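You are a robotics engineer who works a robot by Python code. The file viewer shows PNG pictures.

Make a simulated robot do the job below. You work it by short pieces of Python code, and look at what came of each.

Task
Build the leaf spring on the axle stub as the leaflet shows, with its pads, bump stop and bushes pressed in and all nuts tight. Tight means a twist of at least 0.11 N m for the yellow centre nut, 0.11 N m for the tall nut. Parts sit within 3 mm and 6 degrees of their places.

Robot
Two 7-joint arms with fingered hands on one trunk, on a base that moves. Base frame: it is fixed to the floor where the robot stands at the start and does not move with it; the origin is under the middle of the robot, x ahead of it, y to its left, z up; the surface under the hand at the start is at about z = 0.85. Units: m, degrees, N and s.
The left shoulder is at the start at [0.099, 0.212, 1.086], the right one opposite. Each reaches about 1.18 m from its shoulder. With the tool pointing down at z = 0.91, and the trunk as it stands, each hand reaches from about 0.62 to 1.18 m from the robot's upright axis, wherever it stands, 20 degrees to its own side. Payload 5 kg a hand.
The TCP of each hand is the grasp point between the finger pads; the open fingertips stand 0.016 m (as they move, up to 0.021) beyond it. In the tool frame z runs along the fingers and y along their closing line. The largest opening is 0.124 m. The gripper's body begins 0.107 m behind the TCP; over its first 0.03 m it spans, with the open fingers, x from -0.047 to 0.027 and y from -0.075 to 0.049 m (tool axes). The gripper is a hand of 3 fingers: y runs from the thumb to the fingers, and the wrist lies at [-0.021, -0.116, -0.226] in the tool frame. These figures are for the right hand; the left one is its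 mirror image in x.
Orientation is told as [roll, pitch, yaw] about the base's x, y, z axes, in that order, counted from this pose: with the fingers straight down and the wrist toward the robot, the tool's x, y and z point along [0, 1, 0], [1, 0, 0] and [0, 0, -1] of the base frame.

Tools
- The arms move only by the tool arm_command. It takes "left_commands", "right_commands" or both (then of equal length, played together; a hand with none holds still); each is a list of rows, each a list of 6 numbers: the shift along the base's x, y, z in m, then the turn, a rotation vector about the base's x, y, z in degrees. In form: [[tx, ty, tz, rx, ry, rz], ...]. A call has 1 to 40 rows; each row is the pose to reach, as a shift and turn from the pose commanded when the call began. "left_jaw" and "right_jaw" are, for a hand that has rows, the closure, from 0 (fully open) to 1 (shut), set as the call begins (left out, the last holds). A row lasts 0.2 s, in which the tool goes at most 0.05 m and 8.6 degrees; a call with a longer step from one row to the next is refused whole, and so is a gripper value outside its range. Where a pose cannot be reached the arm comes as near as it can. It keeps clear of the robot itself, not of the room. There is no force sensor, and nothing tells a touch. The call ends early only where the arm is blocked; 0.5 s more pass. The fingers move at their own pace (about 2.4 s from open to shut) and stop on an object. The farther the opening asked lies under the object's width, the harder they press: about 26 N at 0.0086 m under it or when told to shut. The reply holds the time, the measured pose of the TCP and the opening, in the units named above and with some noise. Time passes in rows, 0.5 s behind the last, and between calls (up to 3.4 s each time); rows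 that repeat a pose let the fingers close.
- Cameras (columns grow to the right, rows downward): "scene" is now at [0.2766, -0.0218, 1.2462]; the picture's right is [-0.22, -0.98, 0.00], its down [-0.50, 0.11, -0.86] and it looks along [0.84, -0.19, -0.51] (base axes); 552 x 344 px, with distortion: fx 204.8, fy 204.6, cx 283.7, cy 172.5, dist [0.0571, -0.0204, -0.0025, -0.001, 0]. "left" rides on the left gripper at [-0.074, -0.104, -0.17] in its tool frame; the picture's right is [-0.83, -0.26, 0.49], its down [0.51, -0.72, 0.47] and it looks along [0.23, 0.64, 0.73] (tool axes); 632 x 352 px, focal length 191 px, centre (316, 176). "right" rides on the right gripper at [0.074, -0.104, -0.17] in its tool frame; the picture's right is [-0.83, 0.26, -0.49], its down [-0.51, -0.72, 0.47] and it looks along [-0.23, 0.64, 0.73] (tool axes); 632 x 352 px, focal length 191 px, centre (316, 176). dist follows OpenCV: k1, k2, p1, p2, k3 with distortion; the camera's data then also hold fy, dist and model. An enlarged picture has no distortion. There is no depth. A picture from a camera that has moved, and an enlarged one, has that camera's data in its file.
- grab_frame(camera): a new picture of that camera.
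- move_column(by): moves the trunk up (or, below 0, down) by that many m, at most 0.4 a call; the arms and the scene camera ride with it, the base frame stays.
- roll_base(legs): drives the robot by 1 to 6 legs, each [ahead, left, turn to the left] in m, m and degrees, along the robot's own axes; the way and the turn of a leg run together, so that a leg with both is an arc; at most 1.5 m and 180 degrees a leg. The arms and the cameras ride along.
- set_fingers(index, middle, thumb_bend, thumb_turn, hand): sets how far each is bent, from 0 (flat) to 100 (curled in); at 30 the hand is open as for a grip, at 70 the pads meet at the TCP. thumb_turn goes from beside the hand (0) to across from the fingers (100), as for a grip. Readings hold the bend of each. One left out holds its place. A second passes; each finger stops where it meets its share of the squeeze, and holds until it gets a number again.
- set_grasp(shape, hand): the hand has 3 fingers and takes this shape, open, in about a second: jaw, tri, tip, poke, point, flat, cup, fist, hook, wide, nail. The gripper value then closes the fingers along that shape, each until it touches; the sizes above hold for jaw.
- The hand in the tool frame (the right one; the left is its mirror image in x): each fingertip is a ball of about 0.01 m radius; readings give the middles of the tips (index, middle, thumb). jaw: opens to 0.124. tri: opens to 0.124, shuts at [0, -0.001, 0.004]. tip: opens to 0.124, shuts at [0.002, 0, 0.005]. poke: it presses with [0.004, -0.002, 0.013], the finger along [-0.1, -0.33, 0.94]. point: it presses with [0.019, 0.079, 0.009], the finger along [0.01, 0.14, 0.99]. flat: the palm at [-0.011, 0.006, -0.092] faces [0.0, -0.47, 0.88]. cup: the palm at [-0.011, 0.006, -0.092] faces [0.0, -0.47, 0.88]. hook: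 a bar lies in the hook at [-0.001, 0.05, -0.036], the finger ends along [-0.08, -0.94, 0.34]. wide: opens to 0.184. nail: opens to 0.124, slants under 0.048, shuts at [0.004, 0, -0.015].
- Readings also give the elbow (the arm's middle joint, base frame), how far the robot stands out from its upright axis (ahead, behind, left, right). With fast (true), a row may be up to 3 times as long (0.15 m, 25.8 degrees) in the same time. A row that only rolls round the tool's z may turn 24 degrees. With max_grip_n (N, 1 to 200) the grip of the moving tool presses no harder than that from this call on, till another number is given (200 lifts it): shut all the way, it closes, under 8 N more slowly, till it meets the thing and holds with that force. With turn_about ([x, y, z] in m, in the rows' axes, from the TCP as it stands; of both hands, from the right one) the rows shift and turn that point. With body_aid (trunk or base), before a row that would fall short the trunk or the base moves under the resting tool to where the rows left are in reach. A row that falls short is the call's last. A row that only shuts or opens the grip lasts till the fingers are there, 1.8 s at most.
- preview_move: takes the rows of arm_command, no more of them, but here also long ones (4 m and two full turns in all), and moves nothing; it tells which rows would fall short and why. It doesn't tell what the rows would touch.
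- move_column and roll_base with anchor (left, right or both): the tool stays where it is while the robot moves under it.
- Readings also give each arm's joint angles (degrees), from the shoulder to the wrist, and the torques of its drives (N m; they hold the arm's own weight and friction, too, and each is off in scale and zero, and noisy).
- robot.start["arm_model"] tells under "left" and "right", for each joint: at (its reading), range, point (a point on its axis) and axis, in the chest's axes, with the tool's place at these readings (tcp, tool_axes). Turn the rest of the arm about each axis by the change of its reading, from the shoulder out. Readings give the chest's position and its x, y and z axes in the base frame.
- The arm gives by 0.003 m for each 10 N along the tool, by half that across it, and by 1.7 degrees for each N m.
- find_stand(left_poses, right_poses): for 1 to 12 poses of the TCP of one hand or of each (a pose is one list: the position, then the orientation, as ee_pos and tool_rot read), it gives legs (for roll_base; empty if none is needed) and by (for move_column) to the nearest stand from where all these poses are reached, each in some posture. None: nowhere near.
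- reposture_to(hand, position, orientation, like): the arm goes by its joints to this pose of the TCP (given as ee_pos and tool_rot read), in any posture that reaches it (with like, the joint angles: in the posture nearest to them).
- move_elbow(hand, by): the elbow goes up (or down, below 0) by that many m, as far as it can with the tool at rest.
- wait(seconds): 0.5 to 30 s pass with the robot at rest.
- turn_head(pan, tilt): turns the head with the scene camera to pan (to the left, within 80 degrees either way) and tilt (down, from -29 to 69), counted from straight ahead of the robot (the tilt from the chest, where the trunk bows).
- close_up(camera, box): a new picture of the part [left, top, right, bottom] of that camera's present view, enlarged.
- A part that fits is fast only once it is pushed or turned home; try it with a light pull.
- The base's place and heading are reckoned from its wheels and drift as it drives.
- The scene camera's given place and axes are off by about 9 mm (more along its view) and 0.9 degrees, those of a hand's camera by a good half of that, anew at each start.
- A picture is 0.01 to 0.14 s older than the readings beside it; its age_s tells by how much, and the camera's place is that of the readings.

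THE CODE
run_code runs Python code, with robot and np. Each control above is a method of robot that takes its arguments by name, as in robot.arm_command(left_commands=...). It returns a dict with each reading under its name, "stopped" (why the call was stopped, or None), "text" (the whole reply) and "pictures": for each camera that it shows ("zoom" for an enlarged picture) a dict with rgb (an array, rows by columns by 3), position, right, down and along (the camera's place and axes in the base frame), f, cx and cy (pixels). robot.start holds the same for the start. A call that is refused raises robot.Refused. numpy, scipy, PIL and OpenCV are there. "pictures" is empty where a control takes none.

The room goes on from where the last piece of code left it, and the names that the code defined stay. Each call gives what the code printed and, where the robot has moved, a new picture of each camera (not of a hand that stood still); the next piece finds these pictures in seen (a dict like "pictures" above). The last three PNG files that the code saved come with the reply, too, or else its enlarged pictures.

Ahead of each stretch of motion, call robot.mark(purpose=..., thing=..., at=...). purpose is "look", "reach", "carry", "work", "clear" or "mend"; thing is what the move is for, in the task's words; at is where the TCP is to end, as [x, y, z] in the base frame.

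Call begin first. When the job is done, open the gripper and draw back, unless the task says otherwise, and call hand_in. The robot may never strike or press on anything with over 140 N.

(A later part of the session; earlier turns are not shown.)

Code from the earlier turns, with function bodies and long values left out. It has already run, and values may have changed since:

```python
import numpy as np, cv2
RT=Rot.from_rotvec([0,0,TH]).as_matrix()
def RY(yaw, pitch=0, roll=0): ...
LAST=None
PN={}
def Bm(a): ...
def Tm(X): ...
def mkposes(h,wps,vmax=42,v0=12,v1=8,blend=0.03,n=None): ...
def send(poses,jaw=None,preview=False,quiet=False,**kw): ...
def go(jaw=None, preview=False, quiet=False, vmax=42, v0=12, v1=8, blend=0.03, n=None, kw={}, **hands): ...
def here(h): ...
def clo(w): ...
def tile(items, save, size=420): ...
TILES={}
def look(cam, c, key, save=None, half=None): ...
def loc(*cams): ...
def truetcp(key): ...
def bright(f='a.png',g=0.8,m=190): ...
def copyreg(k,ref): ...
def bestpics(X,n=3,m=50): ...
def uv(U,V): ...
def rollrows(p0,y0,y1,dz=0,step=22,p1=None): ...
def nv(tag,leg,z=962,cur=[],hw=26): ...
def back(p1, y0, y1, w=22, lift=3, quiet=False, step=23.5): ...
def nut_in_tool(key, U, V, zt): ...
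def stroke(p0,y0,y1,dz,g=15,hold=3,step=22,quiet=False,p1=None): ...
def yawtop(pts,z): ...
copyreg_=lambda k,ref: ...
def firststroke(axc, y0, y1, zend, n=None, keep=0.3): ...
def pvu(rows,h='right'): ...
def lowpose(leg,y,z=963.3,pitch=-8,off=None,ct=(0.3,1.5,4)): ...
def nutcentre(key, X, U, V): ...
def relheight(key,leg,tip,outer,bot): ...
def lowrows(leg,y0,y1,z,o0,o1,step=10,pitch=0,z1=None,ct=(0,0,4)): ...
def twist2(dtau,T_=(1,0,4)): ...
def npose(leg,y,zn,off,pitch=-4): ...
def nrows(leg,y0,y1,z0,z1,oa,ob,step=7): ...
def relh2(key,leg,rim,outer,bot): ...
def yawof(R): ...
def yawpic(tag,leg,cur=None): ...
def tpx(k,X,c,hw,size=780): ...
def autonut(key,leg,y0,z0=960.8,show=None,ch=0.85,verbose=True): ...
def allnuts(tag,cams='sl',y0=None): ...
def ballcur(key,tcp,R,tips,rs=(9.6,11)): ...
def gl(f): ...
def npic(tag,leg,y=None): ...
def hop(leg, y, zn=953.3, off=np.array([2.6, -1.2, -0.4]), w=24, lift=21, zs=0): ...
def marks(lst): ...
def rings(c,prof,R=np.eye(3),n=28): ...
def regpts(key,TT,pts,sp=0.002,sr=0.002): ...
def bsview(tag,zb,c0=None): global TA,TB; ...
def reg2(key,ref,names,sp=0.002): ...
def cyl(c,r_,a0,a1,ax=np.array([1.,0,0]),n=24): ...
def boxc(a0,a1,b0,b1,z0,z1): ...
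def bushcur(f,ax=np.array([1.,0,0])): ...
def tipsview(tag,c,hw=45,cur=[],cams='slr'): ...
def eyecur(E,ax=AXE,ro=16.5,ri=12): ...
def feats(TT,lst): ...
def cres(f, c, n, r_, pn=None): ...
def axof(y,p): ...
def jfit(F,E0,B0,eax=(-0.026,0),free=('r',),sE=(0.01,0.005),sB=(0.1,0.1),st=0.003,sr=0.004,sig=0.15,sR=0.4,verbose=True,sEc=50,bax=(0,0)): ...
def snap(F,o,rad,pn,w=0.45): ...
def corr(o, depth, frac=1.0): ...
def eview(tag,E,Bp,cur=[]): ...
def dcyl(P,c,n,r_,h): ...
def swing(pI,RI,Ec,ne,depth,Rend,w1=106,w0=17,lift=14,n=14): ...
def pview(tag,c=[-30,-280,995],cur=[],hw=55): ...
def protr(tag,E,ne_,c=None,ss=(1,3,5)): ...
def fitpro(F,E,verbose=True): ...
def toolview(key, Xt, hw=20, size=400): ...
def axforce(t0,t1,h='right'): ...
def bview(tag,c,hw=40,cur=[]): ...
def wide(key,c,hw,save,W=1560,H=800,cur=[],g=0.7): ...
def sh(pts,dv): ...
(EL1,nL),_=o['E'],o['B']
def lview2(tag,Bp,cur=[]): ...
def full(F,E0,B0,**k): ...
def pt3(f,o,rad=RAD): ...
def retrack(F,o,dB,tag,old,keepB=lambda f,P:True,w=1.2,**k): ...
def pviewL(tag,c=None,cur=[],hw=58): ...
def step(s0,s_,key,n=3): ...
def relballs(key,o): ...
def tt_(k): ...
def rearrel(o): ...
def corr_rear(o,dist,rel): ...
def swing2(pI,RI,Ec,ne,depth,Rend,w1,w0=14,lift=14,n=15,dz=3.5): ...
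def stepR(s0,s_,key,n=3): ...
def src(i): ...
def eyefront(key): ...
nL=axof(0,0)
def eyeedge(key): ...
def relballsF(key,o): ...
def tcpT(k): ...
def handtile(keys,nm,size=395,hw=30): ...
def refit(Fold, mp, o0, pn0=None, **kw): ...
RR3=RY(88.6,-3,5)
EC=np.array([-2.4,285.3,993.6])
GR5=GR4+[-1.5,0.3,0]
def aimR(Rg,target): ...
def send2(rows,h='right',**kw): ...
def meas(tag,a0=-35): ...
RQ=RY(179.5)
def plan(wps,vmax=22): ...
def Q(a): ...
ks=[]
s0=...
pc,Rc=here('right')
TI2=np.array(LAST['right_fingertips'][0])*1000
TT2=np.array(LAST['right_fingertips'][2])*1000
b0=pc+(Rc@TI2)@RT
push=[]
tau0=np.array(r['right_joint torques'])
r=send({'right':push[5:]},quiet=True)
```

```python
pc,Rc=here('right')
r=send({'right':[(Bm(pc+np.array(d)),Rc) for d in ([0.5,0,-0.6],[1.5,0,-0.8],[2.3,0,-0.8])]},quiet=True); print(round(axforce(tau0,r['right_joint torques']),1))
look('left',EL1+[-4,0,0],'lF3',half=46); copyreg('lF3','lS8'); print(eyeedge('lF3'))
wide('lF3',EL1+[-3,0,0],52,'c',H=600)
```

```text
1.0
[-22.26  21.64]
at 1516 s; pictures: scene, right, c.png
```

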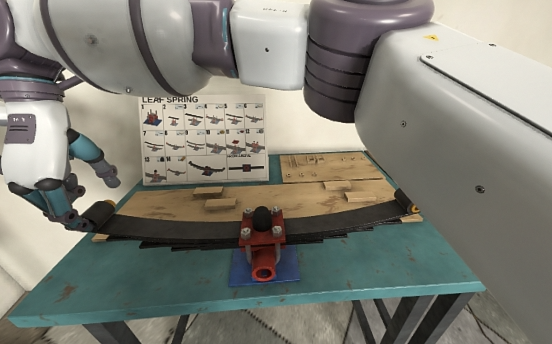

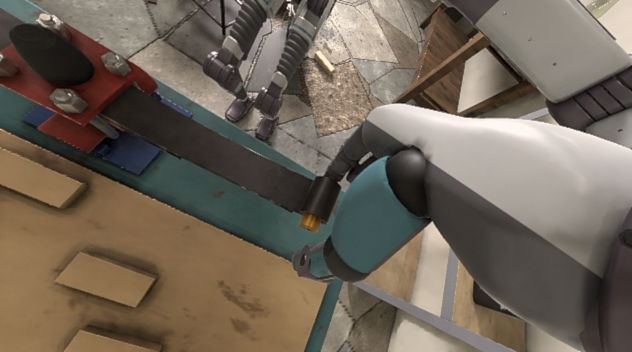

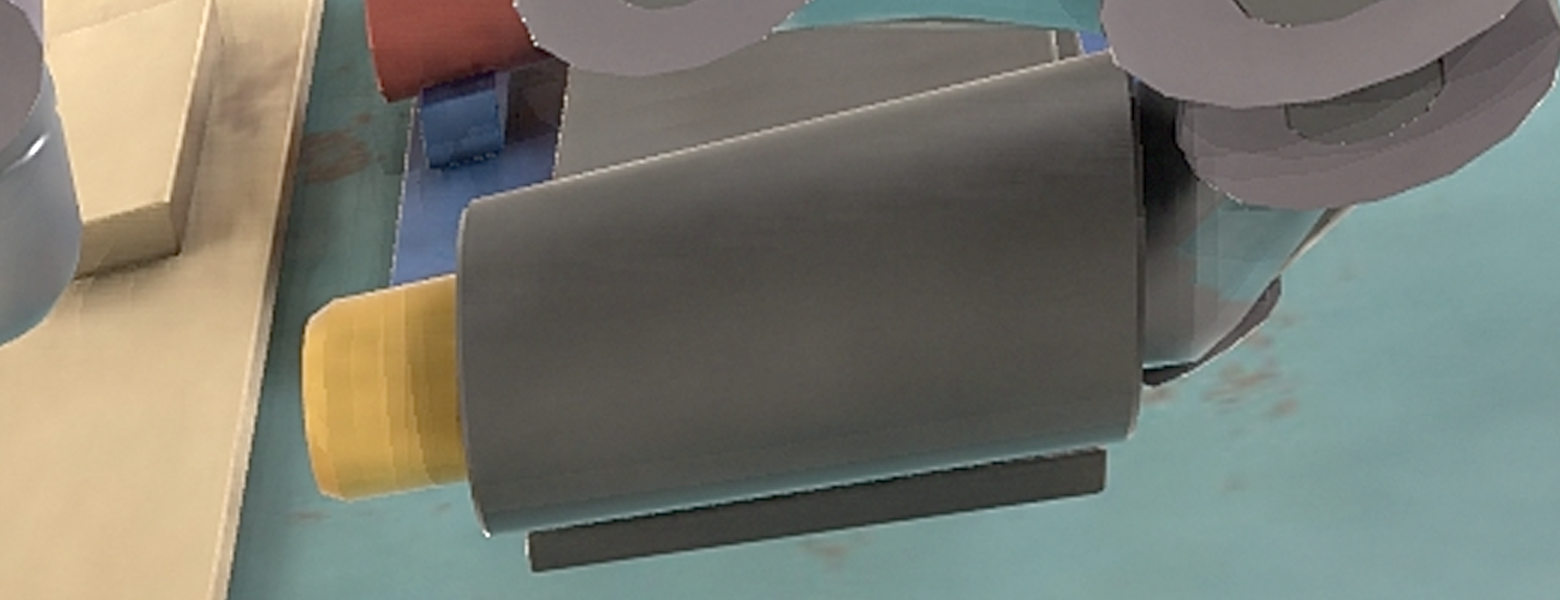

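```python
pc,Rc=here('right'); GS5=GR5+[1.6,-0.1,0]; GS4=GS5+[1.2,0,0]; EC=np.array([-0.8,285.3,993.6])
w=[(pc-nL*13+[0,0,3],Rc),(pc-nL*17+[0,0,34],RY(172,16)),([14,286,1046],RY(125,6,2)),(GS4+[4,0,40],RR3),(GS4+[2,0,22],RR3),(GS4,RR3)]
rows_=mkposes('right',[(Bm(p),R) for p,R in w],25,6,4,0.012); mn=[]
for i,(p,R) in enumerate(rows_):
    wd=max(29,69-10.4*i); m_=99
    for t_,r_ in (([1,wd/2+9.0,5.0],9.6),([0,-wd/2-10.5,3.2],10.5)):
        P=Tm(p)+(R@np.array(t_))@RT; m_=min(m_,dcyl(P,EC,nL,16.7,22)-r_,dcyl(P,EC+11.5*nL,nL,10.4,25)-r_)
    mn.append(float(round(m_,1)))
print(mn)
```

```text
[-4.4, -1.7, 1.2, 11.1, 12.9, 13.8, 14.7, 15.7, 16.7, 17.8, 18.8, 19.9, 21.0, 22.1, 22.4, 22.4, 22.3, 22.2, 22.1, 21.9, 22.3, 22.6, 17.1, 5.4, 2.1, 1.7]
at 1516 s; pictures: none, as the robot has not moved
```

```python
if pvu(rows_):
    r=send({'right':rows_[:-4]},quiet=True)
    r=go(right=[(GS4,RR3)],jaw={'right':clo(29)},vmax=7,v0=3,v1=4)
    look('right',EL1+[25,0,0],'rG3',half=45); look('left',EL1+[18,0,0],'lG3',half=42); copyreg('lG3','lS8')
    handtile(('rB3','rG3','rB4'),'b',size=520)
```

```text
26 every row is in reach
clock 1522.9 stopped None
right T [ 32.8 287.2 998.5] rpy [ 5.  -2.9 88.6] w 0.0293 tip bend [60.0, 93.0, 61.0, 100.0] 
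   tips [[0.0016, 0.0241, 0.005], [-0.0121, -0.0053, -0.0577], [0.0, -0.0269, 0.0041]] 
   q [149.9, 8.2, -100.2, 92.9, 126.1, -44.1, -13.0] tau [38.34, 4.98, 16.94, -7.78, 0.63, 1.08, 0.09] elbow [-0.036 -0.27   1.258]
at 1523 s; pictures: scene, right, b.png
```

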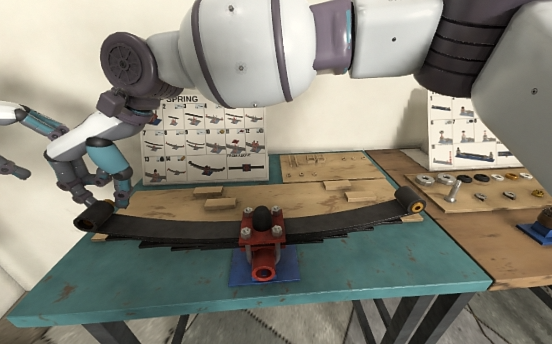

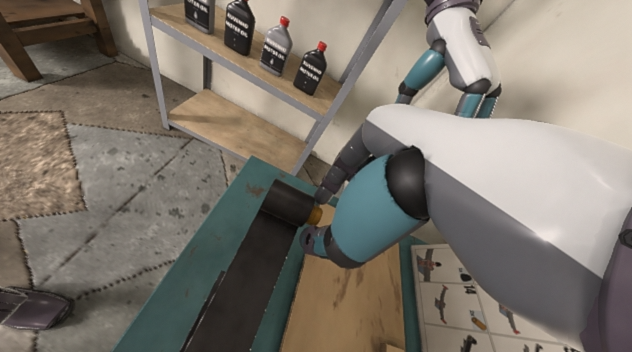

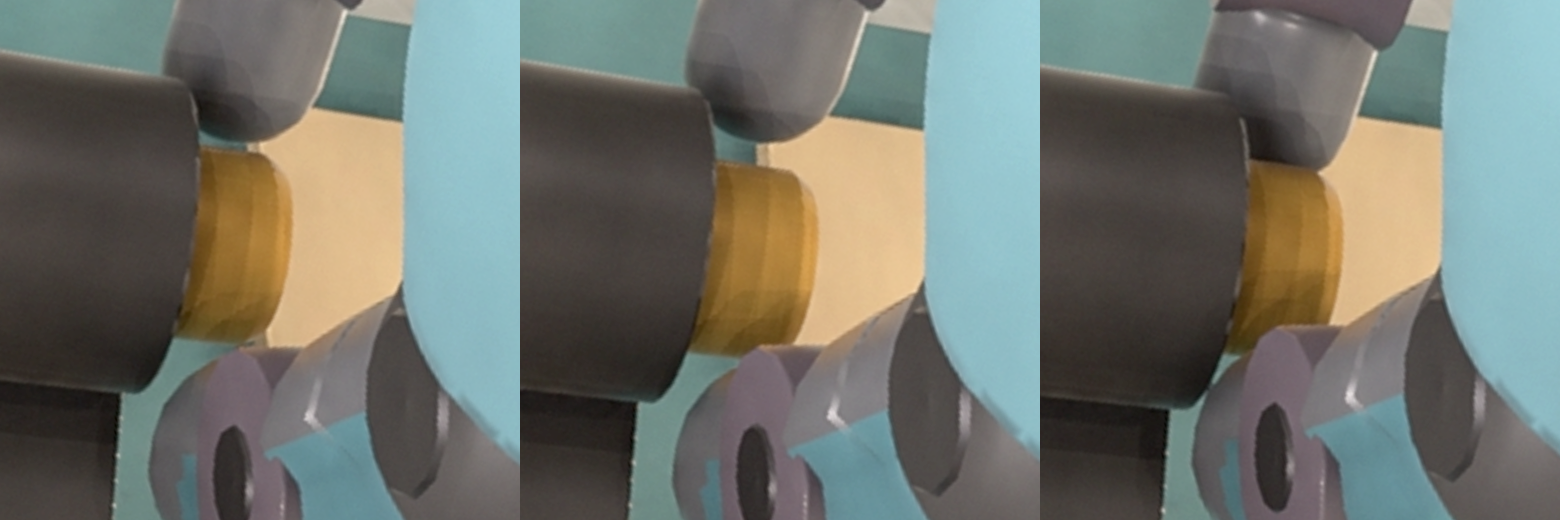

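```python
GS5=GS4+[-1.8,-0.2,0]
robot.mark(purpose='mend',thing='draw the second orange bush clear of the left eye',at=list(Bm(GS5+20*nL)))
r=send({'right':[(Bm(GS5),RR3)]},quiet=True)
r=send({'right':[(Bm(GS5),RR3)]},jaw={'right':1.0},max_grip_n=3,quiet=True)
r=send({'right':[(Bm(GS5+nL*x),RR3) for x in (1.5,3.5,5)]})
look('right',EL1+[25,0,0],'rG5',half=45)
handtile(('rB5','rG5'),'b',size=520)
```

```text
clock 1525.8 stopped None
right T [  33.8  287.8 1000.8] rpy [ 5.  -2.9 88.7] w 0.0116 tip bend [64.0, 94.0, 68.0, 100.0] 
   tips [[0.0014, 0.0178, 0.0042], [-0.0128, -0.0036, -0.0594], [0.0007, -0.0172, 0.005]] 
   q [149.7, 8.1, -100.0, 92.5, 126.1, -44.6, -13.1] tau [36.18, 3.07, 15.86, -6.21, 0.02, 1.96, 0.07] elbow [-0.035 -0.27   1.256]
at 1526 s; pictures: scene, right, b.png
```

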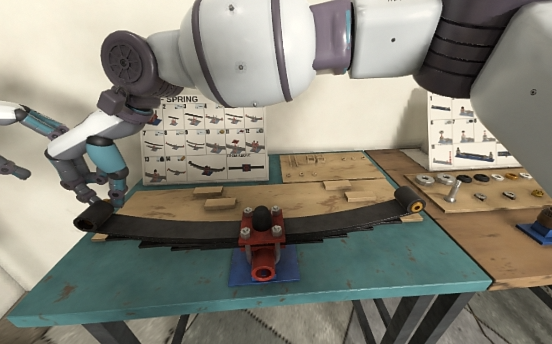

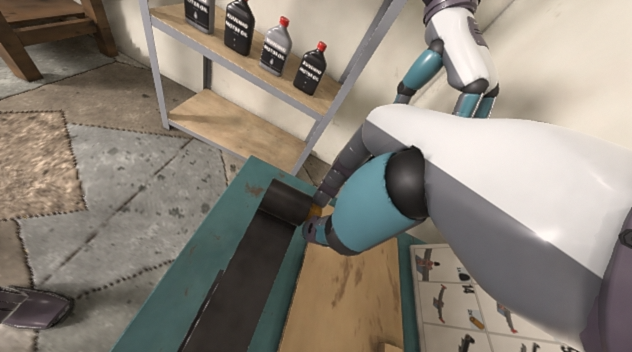

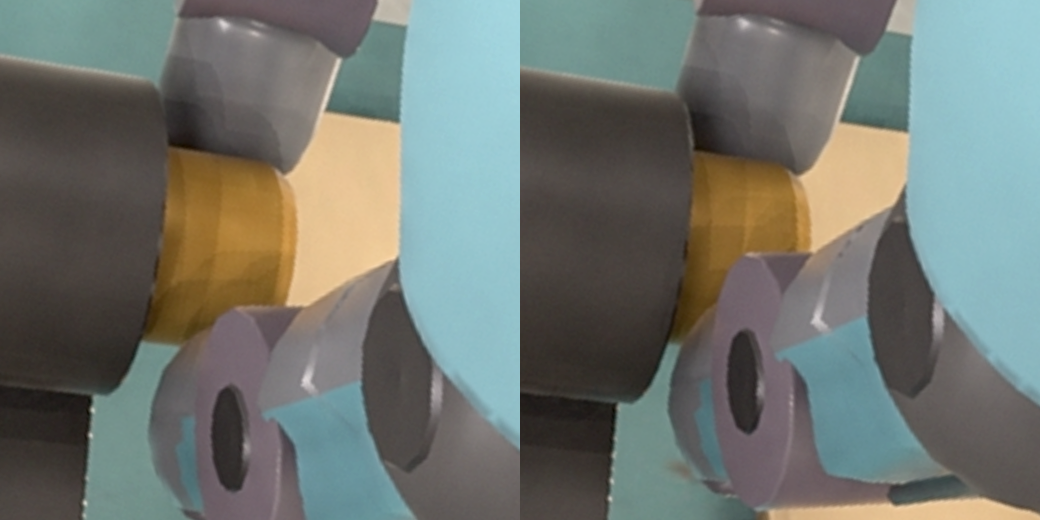

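```python
GS6=GS5+[1.0,-0.3,-0.8]
r=send({'right':[(Bm(GS5+nL*x+[0,-0.3,-0.4]),RR3) for x in (5,5,3)]+[(Bm(GS6),RR3)]},jaw={'right':clo(27)},max_grip_n=9,quiet=True)
r=send({'right':[(Bm(GS6),RR3)]},jaw={'right':clo(18)})
look('right',EL1+[25,0,0],'rG6',half=45)
r=send({'right':[(Bm(GS6+nL*x),RR3) for x in (1.2,2.6,4)]})
look('right',EL1+[25,0,0],'rG7',half=45)
handtile(('rG5','rG6','rG7'),'b',size=520)
```

```text
clock 1529.4 stopped None
right T [  32.7  288.7 1001.2] rpy [ 5.  -3.  88.8] w 0.0195 tip bend [64.0, 95.0, 63.0, 100.0] 
   tips [[0.003, 0.0165, 0.0054], [-0.0117, -0.0031, -0.0622], [-0.0003, -0.0216, 0.0031]] 
   q [150.6, 8.0, -100.7, 92.8, 126.9, -43.8, -13.2] tau [35.7, 3.17, 14.4, -6.31, 0.29, 0.76, 0.09] elbow [-0.035 -0.268  1.262]
clock 1530.5 stopped None
right T [ 33.5 288.  999.6] rpy [ 5.  -2.8 88.6] w 0.0191 tip bend [65.0, 99.0, 64.0, 100.0] 
   tips [[0.003, 0.0165, 0.0054], [-0.0127, -0.0027, -0.0678], [-0.0007, -0.0204, 0.0023]] 
   q [150.4, 8.0, -100.6, 92.5, 127.0, -44.0, -13.5] tau [36.88, 4.14, 14.56, -7.58, 0.05, 1.17, -0.06] elbow [-0.035 -0.266  1.259]
at 1531 s; pictures: scene, right, b.png
```

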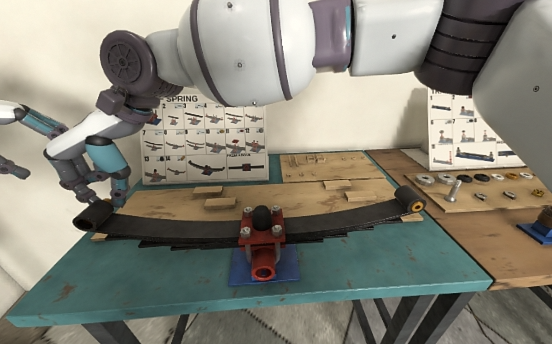

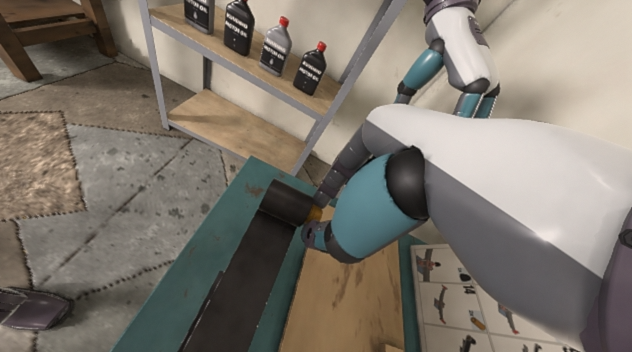

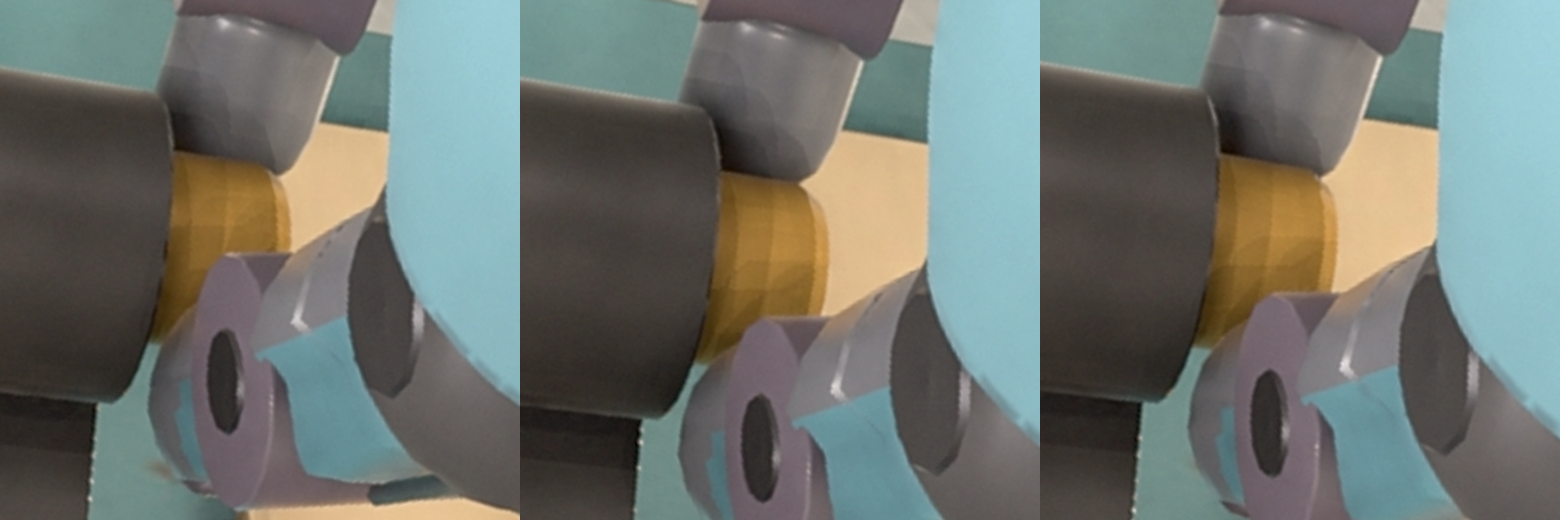

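```python
GS7=GS6+[0,0.3,2.3]
r=send({'right':[(Bm(GS7+nL*x),RR3) for x in (3,3.5,5,7,9)]})
look('right',EL1+[28,0,0],'rG8',half=45); look('left',EL1+[20,0,0],'lG8',half=42); copyreg('lG8','lS8')
handtile(('rG7','rG8'),'b',size=520); wide('lG8',EL1+[18,0,0],48,'c',H=600)
```

```text
clock 1532.0 stopped None
right T [ 40.2 287.9 998.4] rpy [ 5.  -2.8 88.6] w 0.0202 tip bend [64.0, 95.0, 64.0, 100.0] 
   tips [[0.0032, 0.0176, 0.0049], [-0.0135, -0.005, -0.0609], [-0.0007, -0.0204, 0.0023]] 
   q [149.8, 8.0, -100.3, 91.6, 126.9, -44.7, -14.2] tau [39.04, 4.13, 17.31, -6.82, 0.38, 1.16, 0.1] elbow [-0.033 -0.266  1.256]
at 1532 s; pictures: scene, right, b.png, c.png
```

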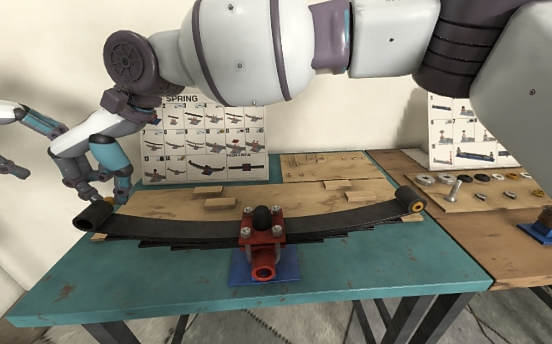

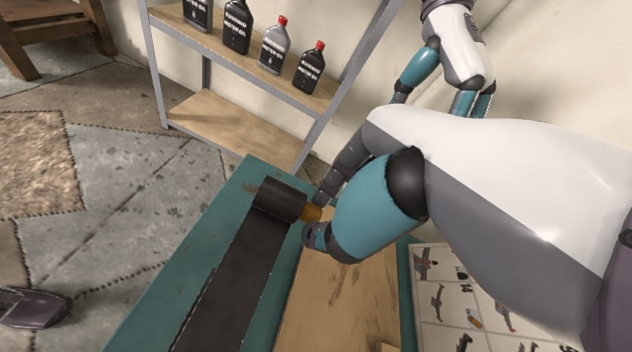

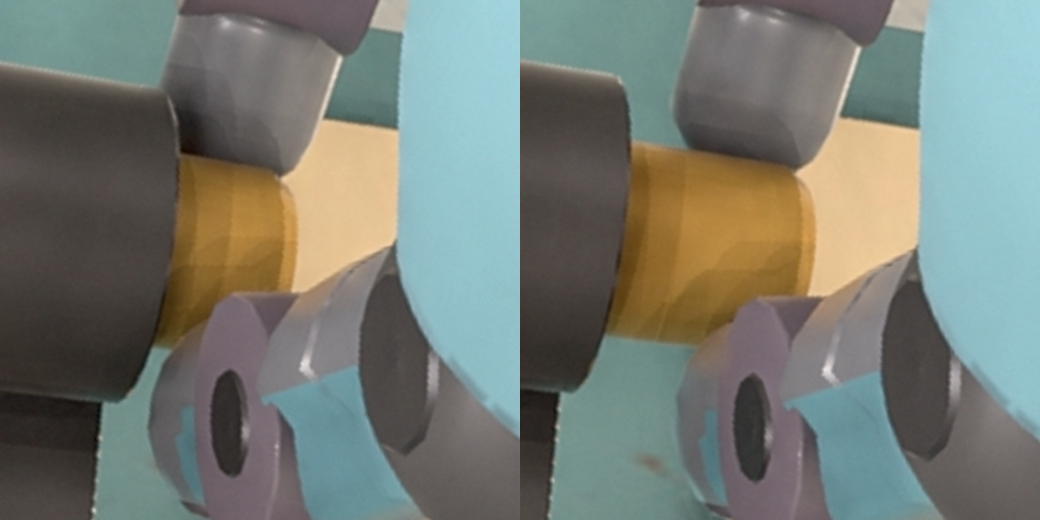

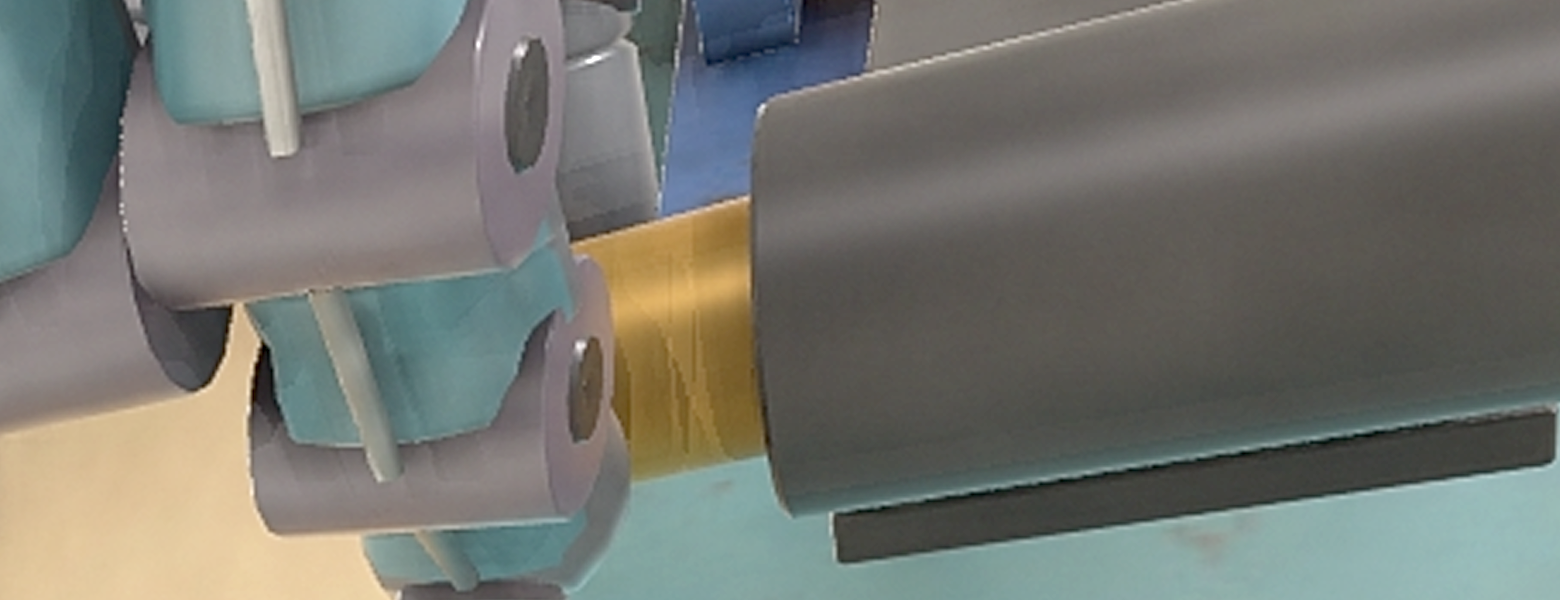

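```python
r=send({'right':[(Bm(GS7+nL*x+[0,0,-0.5]),RR3) for x in (12,16,19,20.3)]},quiet=True)
look('right',EL1+[30,0,0],'rG9',half=50)
GS8=GS6+[2.2,0.1,0.3]
if r['right_gripper_width']>0.0115:
    pe=here('right')[0]
    r=send({'right':[(Bm(pe+(GS8-pe)*u),RR3) for u in (0,0,0.15,0.45,0.8,1)]},jaw={'right':clo(29)},quiet=True)
look('right',EL1+[30,0,0],'rG10',half=50); look('left',EL1+[22,0,0],'lG10',half=42); copyreg('lG10','lS8')
handtile(('rG9','rG10','rB7'),'b',size=520,hw=34); wide('lG10',EL1+[18,0,0],48,'c',H=600)
```

```text
at 1536 s; pictures: scene, right, b.png, c.png
```

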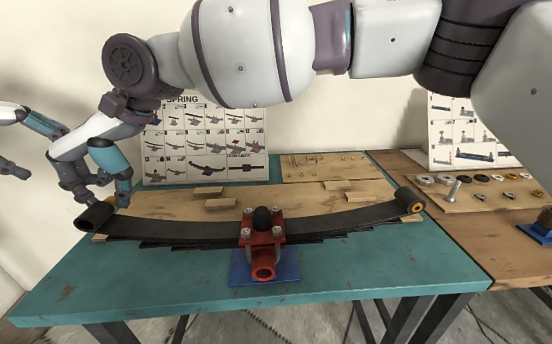

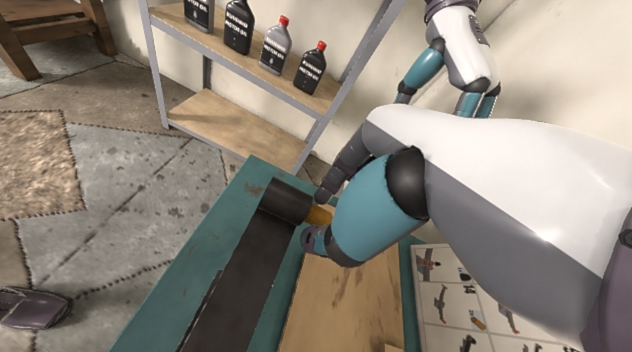

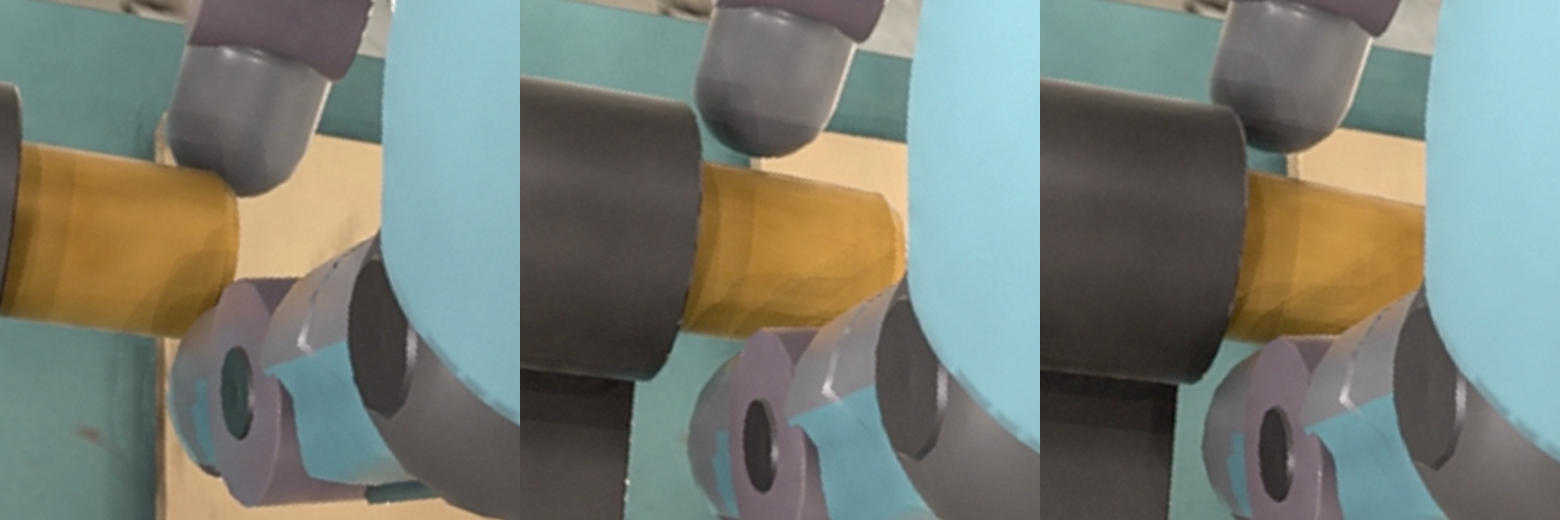

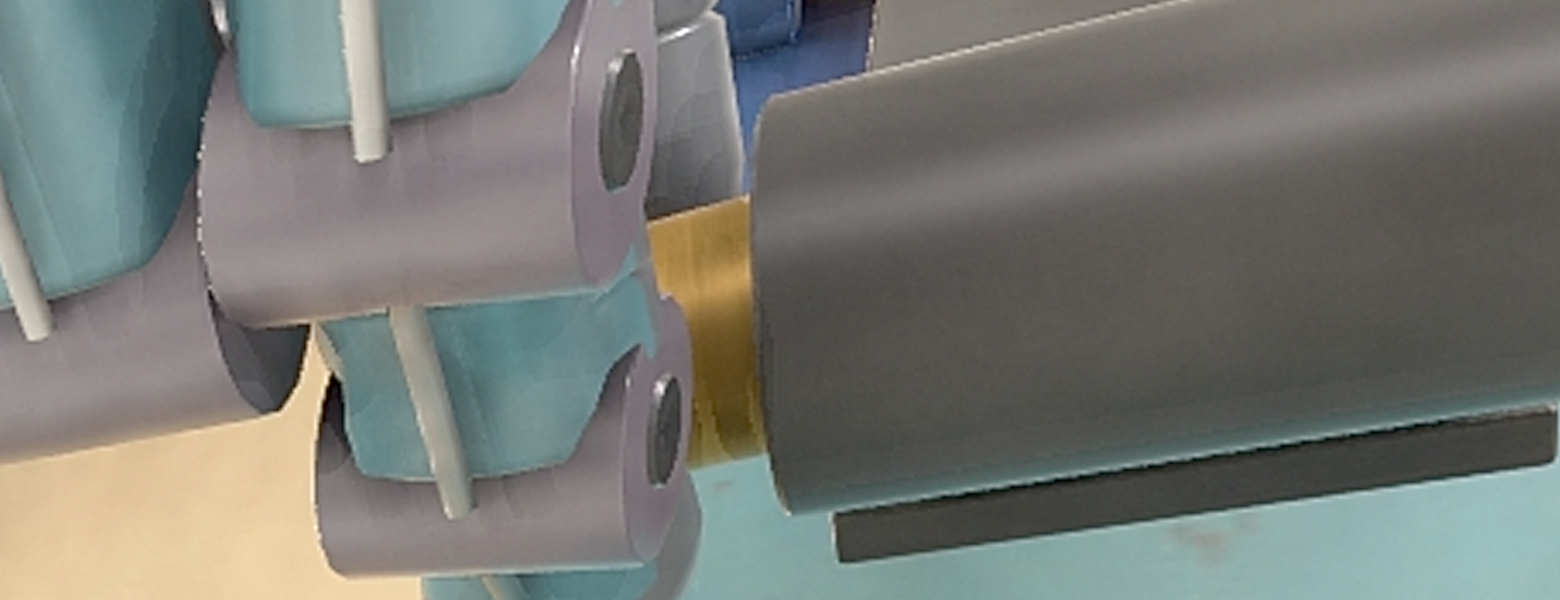

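```python
GS9=GS8+[-1.8,0.2,0]
r=send({'right':[(Bm(GS9),RR3)]},quiet=True)
r=send({'right':[(Bm(GS9),RR3)]},jaw={'right':1.0},max_grip_n=10)
r=send({'right':[(Bm(GS9+nL*x+[0,0,0.4]),RR3) for x in (0.5,3,8,14,19,22,23.5)]})
loc('scene'); look('scene',EL1+[30,0,0],'sG11',half=30); look('right',EL1+[30,0,0],'rG11',half=55); look('left',EL1+[22,0,0],'lG11',half=46); copyreg('lG11','lB8')
tile([(k,EL1+[22,0,0],42,[]) for k in ('sG11','rG11')],'a',size=780); bright('a.png'); TA=dict(TILES)
TC,dv=wide('lG11',EL1+[18,0,0],55,'c',H=700)
```

```text
clock 1537.6 stopped None
right T [ 31.8 287.6 999.2] rpy [ 5.  -2.8 88.6] w 0.0149 tip bend [65.0, 97.0, 65.0, 100.0] 
   tips [[0.0018, 0.0159, 0.005], [-0.0131, -0.0055, -0.0647], [0.0, -0.019, 0.0039]] 
   q [150.0, 8.1, -100.4, 92.8, 126.3, -44.0, -13.1] tau [36.9, 3.5, 15.92, -7.03, 0.59, 1.12, 0.05] elbow [-0.035 -0.268  1.259]
clock 1539.3 stopped None
right T [ 55.4 287.4 996.2] rpy [ 5.  -2.8 88.6] w 0.0143 tip bend [65.0, 100.0, 66.0, 100.0] 
   tips [[0.0018, 0.0159, 0.005], [-0.0119, -0.003, -0.0709], [-0.0014, -0.0196, 0.0042]] 
   q [148.1, 7.7, -99.5, 89.4, 126.3, -46.2, -15.6] tau [39.23, 4.55, 17.73, -6.02, 0.65, 1.15, 0.12] elbow [-0.029 -0.263  1.249]
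autoreg [('scene', 47)]
at 1539 s; pictures: scene, right, a.png, c.png
```

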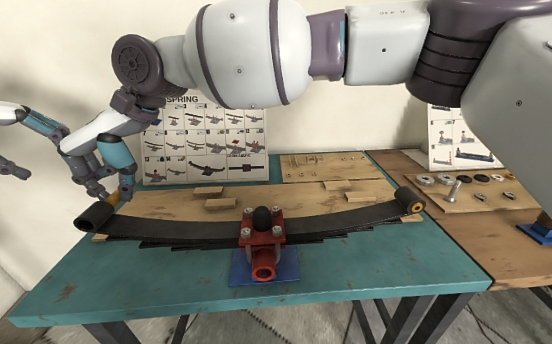

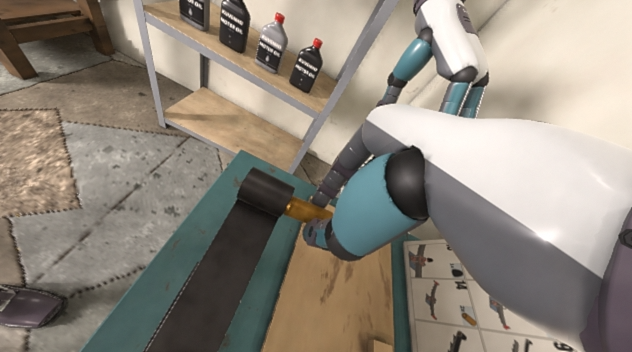

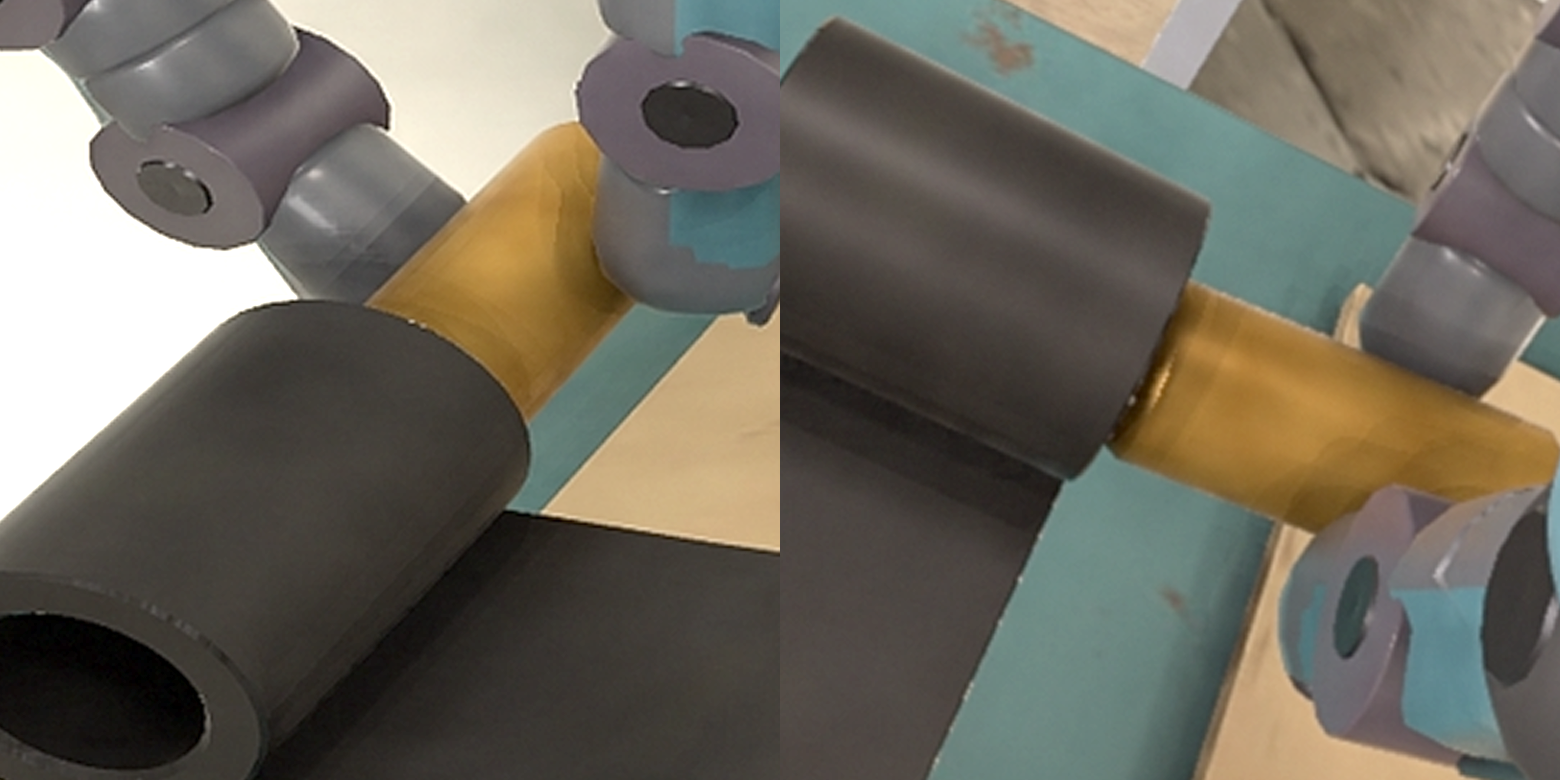

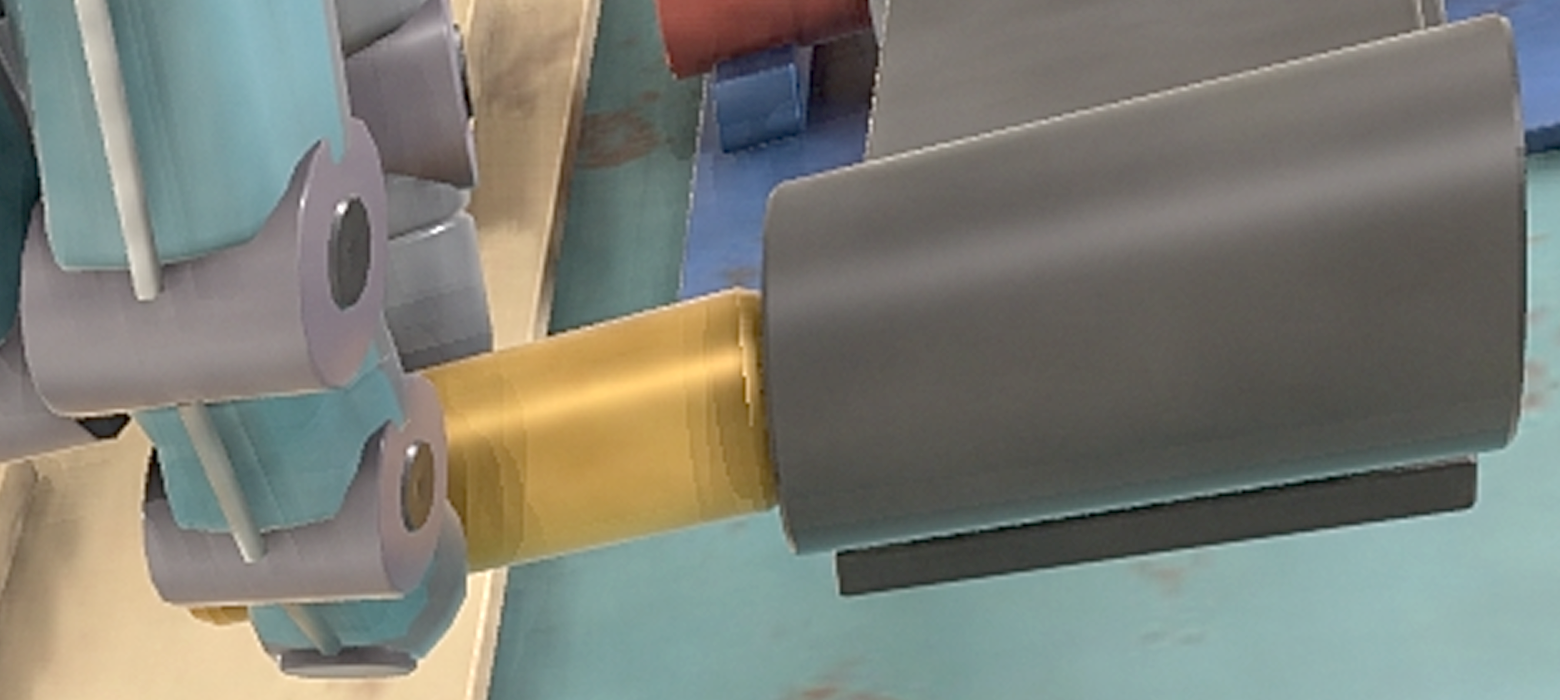

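```python
FS=feats(TA,[('E','c',21.5,'Ro',[(255,307),(320,300),(400,316),(470,356),(520,410),(531,455),(1208,218),(1195,268),(1140,388),(1100,452)]),('E','s',0,'Ro',[(180,353),(100,425),(20,498),(505,511),(870,35),(1010,102),(1190,190)]),
 ('E','c',-21.5,'Ro',[(30,573),(120,588),(200,628),(812,40),(795,60)]),
 ('B','s',0,'rb',[(400,270),(480,187),(530,139),(550,398),(585,358),(615,325),(1240,299),(1320,332),(1520,418),(1160,474),(1220,497),(1290,523)])])
FL=feats(TC,[('E','s',0,'Ro',sh([(820,172),(1000,131),(1250,72),(1470,21),(840,547),(1000,522),(1250,485),(1480,451)],dv)),('E','c',21.7,'Ro',sh([(763,320),(766,220),(778,470)],dv)),('E','c',-21.7,'Ro',sh([(1526,200),(1522,350)],dv)),
 ('B','s',0,'rb',sh([(460,361),(570,332),(700,298),(510,564),(620,541),(740,515)],dv)),('B','c',-23.0,'rb',sh([(742,340),(746,400)],dv))])
kwf=dict(sR=0.05,sEc=1.5,st=0.004,sr=0.002,free=('l','r'),eax=(-0.008,0),sE=(0.004,0.003),bax=(0,-0.05))
oG,FG,pn=full(FS+FL,np.array([0.5,283,994.]),np.array([50,283,991.7]),**kwf)
rearrel(oG)
```

```text
eye [  0.18 283.38 993.66] [ 1.    -0.006  0.001] bush [ 46.51 284.37 990.2 ] [ 0.998  0.062 -0.029] {'Ro': np.float64(16.75), 'Ri': np.float64(10.7), 'rb': np.float64(10.4), 'rf': np.float64(9.23), 'rh': np.float64(4.8)}
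tip depth, off b, off z, yaw, pitch [93.25  2.97 -4.23  3.9  -1.69] +- [0.17 0.33 0.28 0.4  0.37] rms 0.08 max 0.16
cam [-2.5 -2.   0.3] [0.06 0.11 0.06]
cam [ 0.9 -2.7 -0.8] [ 0.    0.04 -0.06]
tip behind rear face -0.6 lateral [-0.43 -2.76] yaw,pitch [ 3.9 -1.7]
at 1539 s; pictures: none, as the robot has not moved
```

```python
for q in pn: PN[q]=pn[q]
rel=truetcp('rG11')-oG['B'][0]; print(rel)
p5,R5,Bn=corr_rear(oG,3.5,rel); pc,Rc=here('right'); print(p5,pc)
r=go(right=[(pc+[2,0,0.5],Rc),(p5,R5)],vmax=5,v0=3,v1=2,blend=0.002)
loc('scene'); look('scene',EL1+[30,0,0],'sG12',half=30); look('right',EL1+[30,0,0],'rG12',half=55); look('left',EL1+[22,0,0],'lG12',half=46); copyreg('lG12','lG11')
tile([(k,EL1+[22,0,0],42,[]) for k in ('sG12','rG12')],'a',size=780); bright('a.png'); TA=dict(TILES)
TC,dv=wide('lG12',EL1+[18,0,0],55,'c',H=700)
```

```text
[ 8.6787 -0.28    5.8966]
[  59.2449  284.4293 1001.0542] [ 55.2921 286.3101 997.3008]
clock 1540.8 stopped None
right T [  59.   285.6 1001.8] rpy [ 3.4 -2.8 84.7] w 0.0131 tip bend [65.0, 100.0, 66.0, 100.0] 
   tips [[0.0018, 0.0159, 0.005], [-0.0119, -0.003, -0.0709], [-0.0004, -0.0193, 0.0044]] 
   q [151.9, 7.9, -102.4, 91.3, 125.2, -42.5, -10.5] tau [37.69, 6.46, 17.26, -7.03, 0.44, 1.36, 0.21] elbow [-0.042 -0.266  1.27 ]
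autoreg [('scene', 44)]
at 1541 s; pictures: scene, right, a.png, c.png
```

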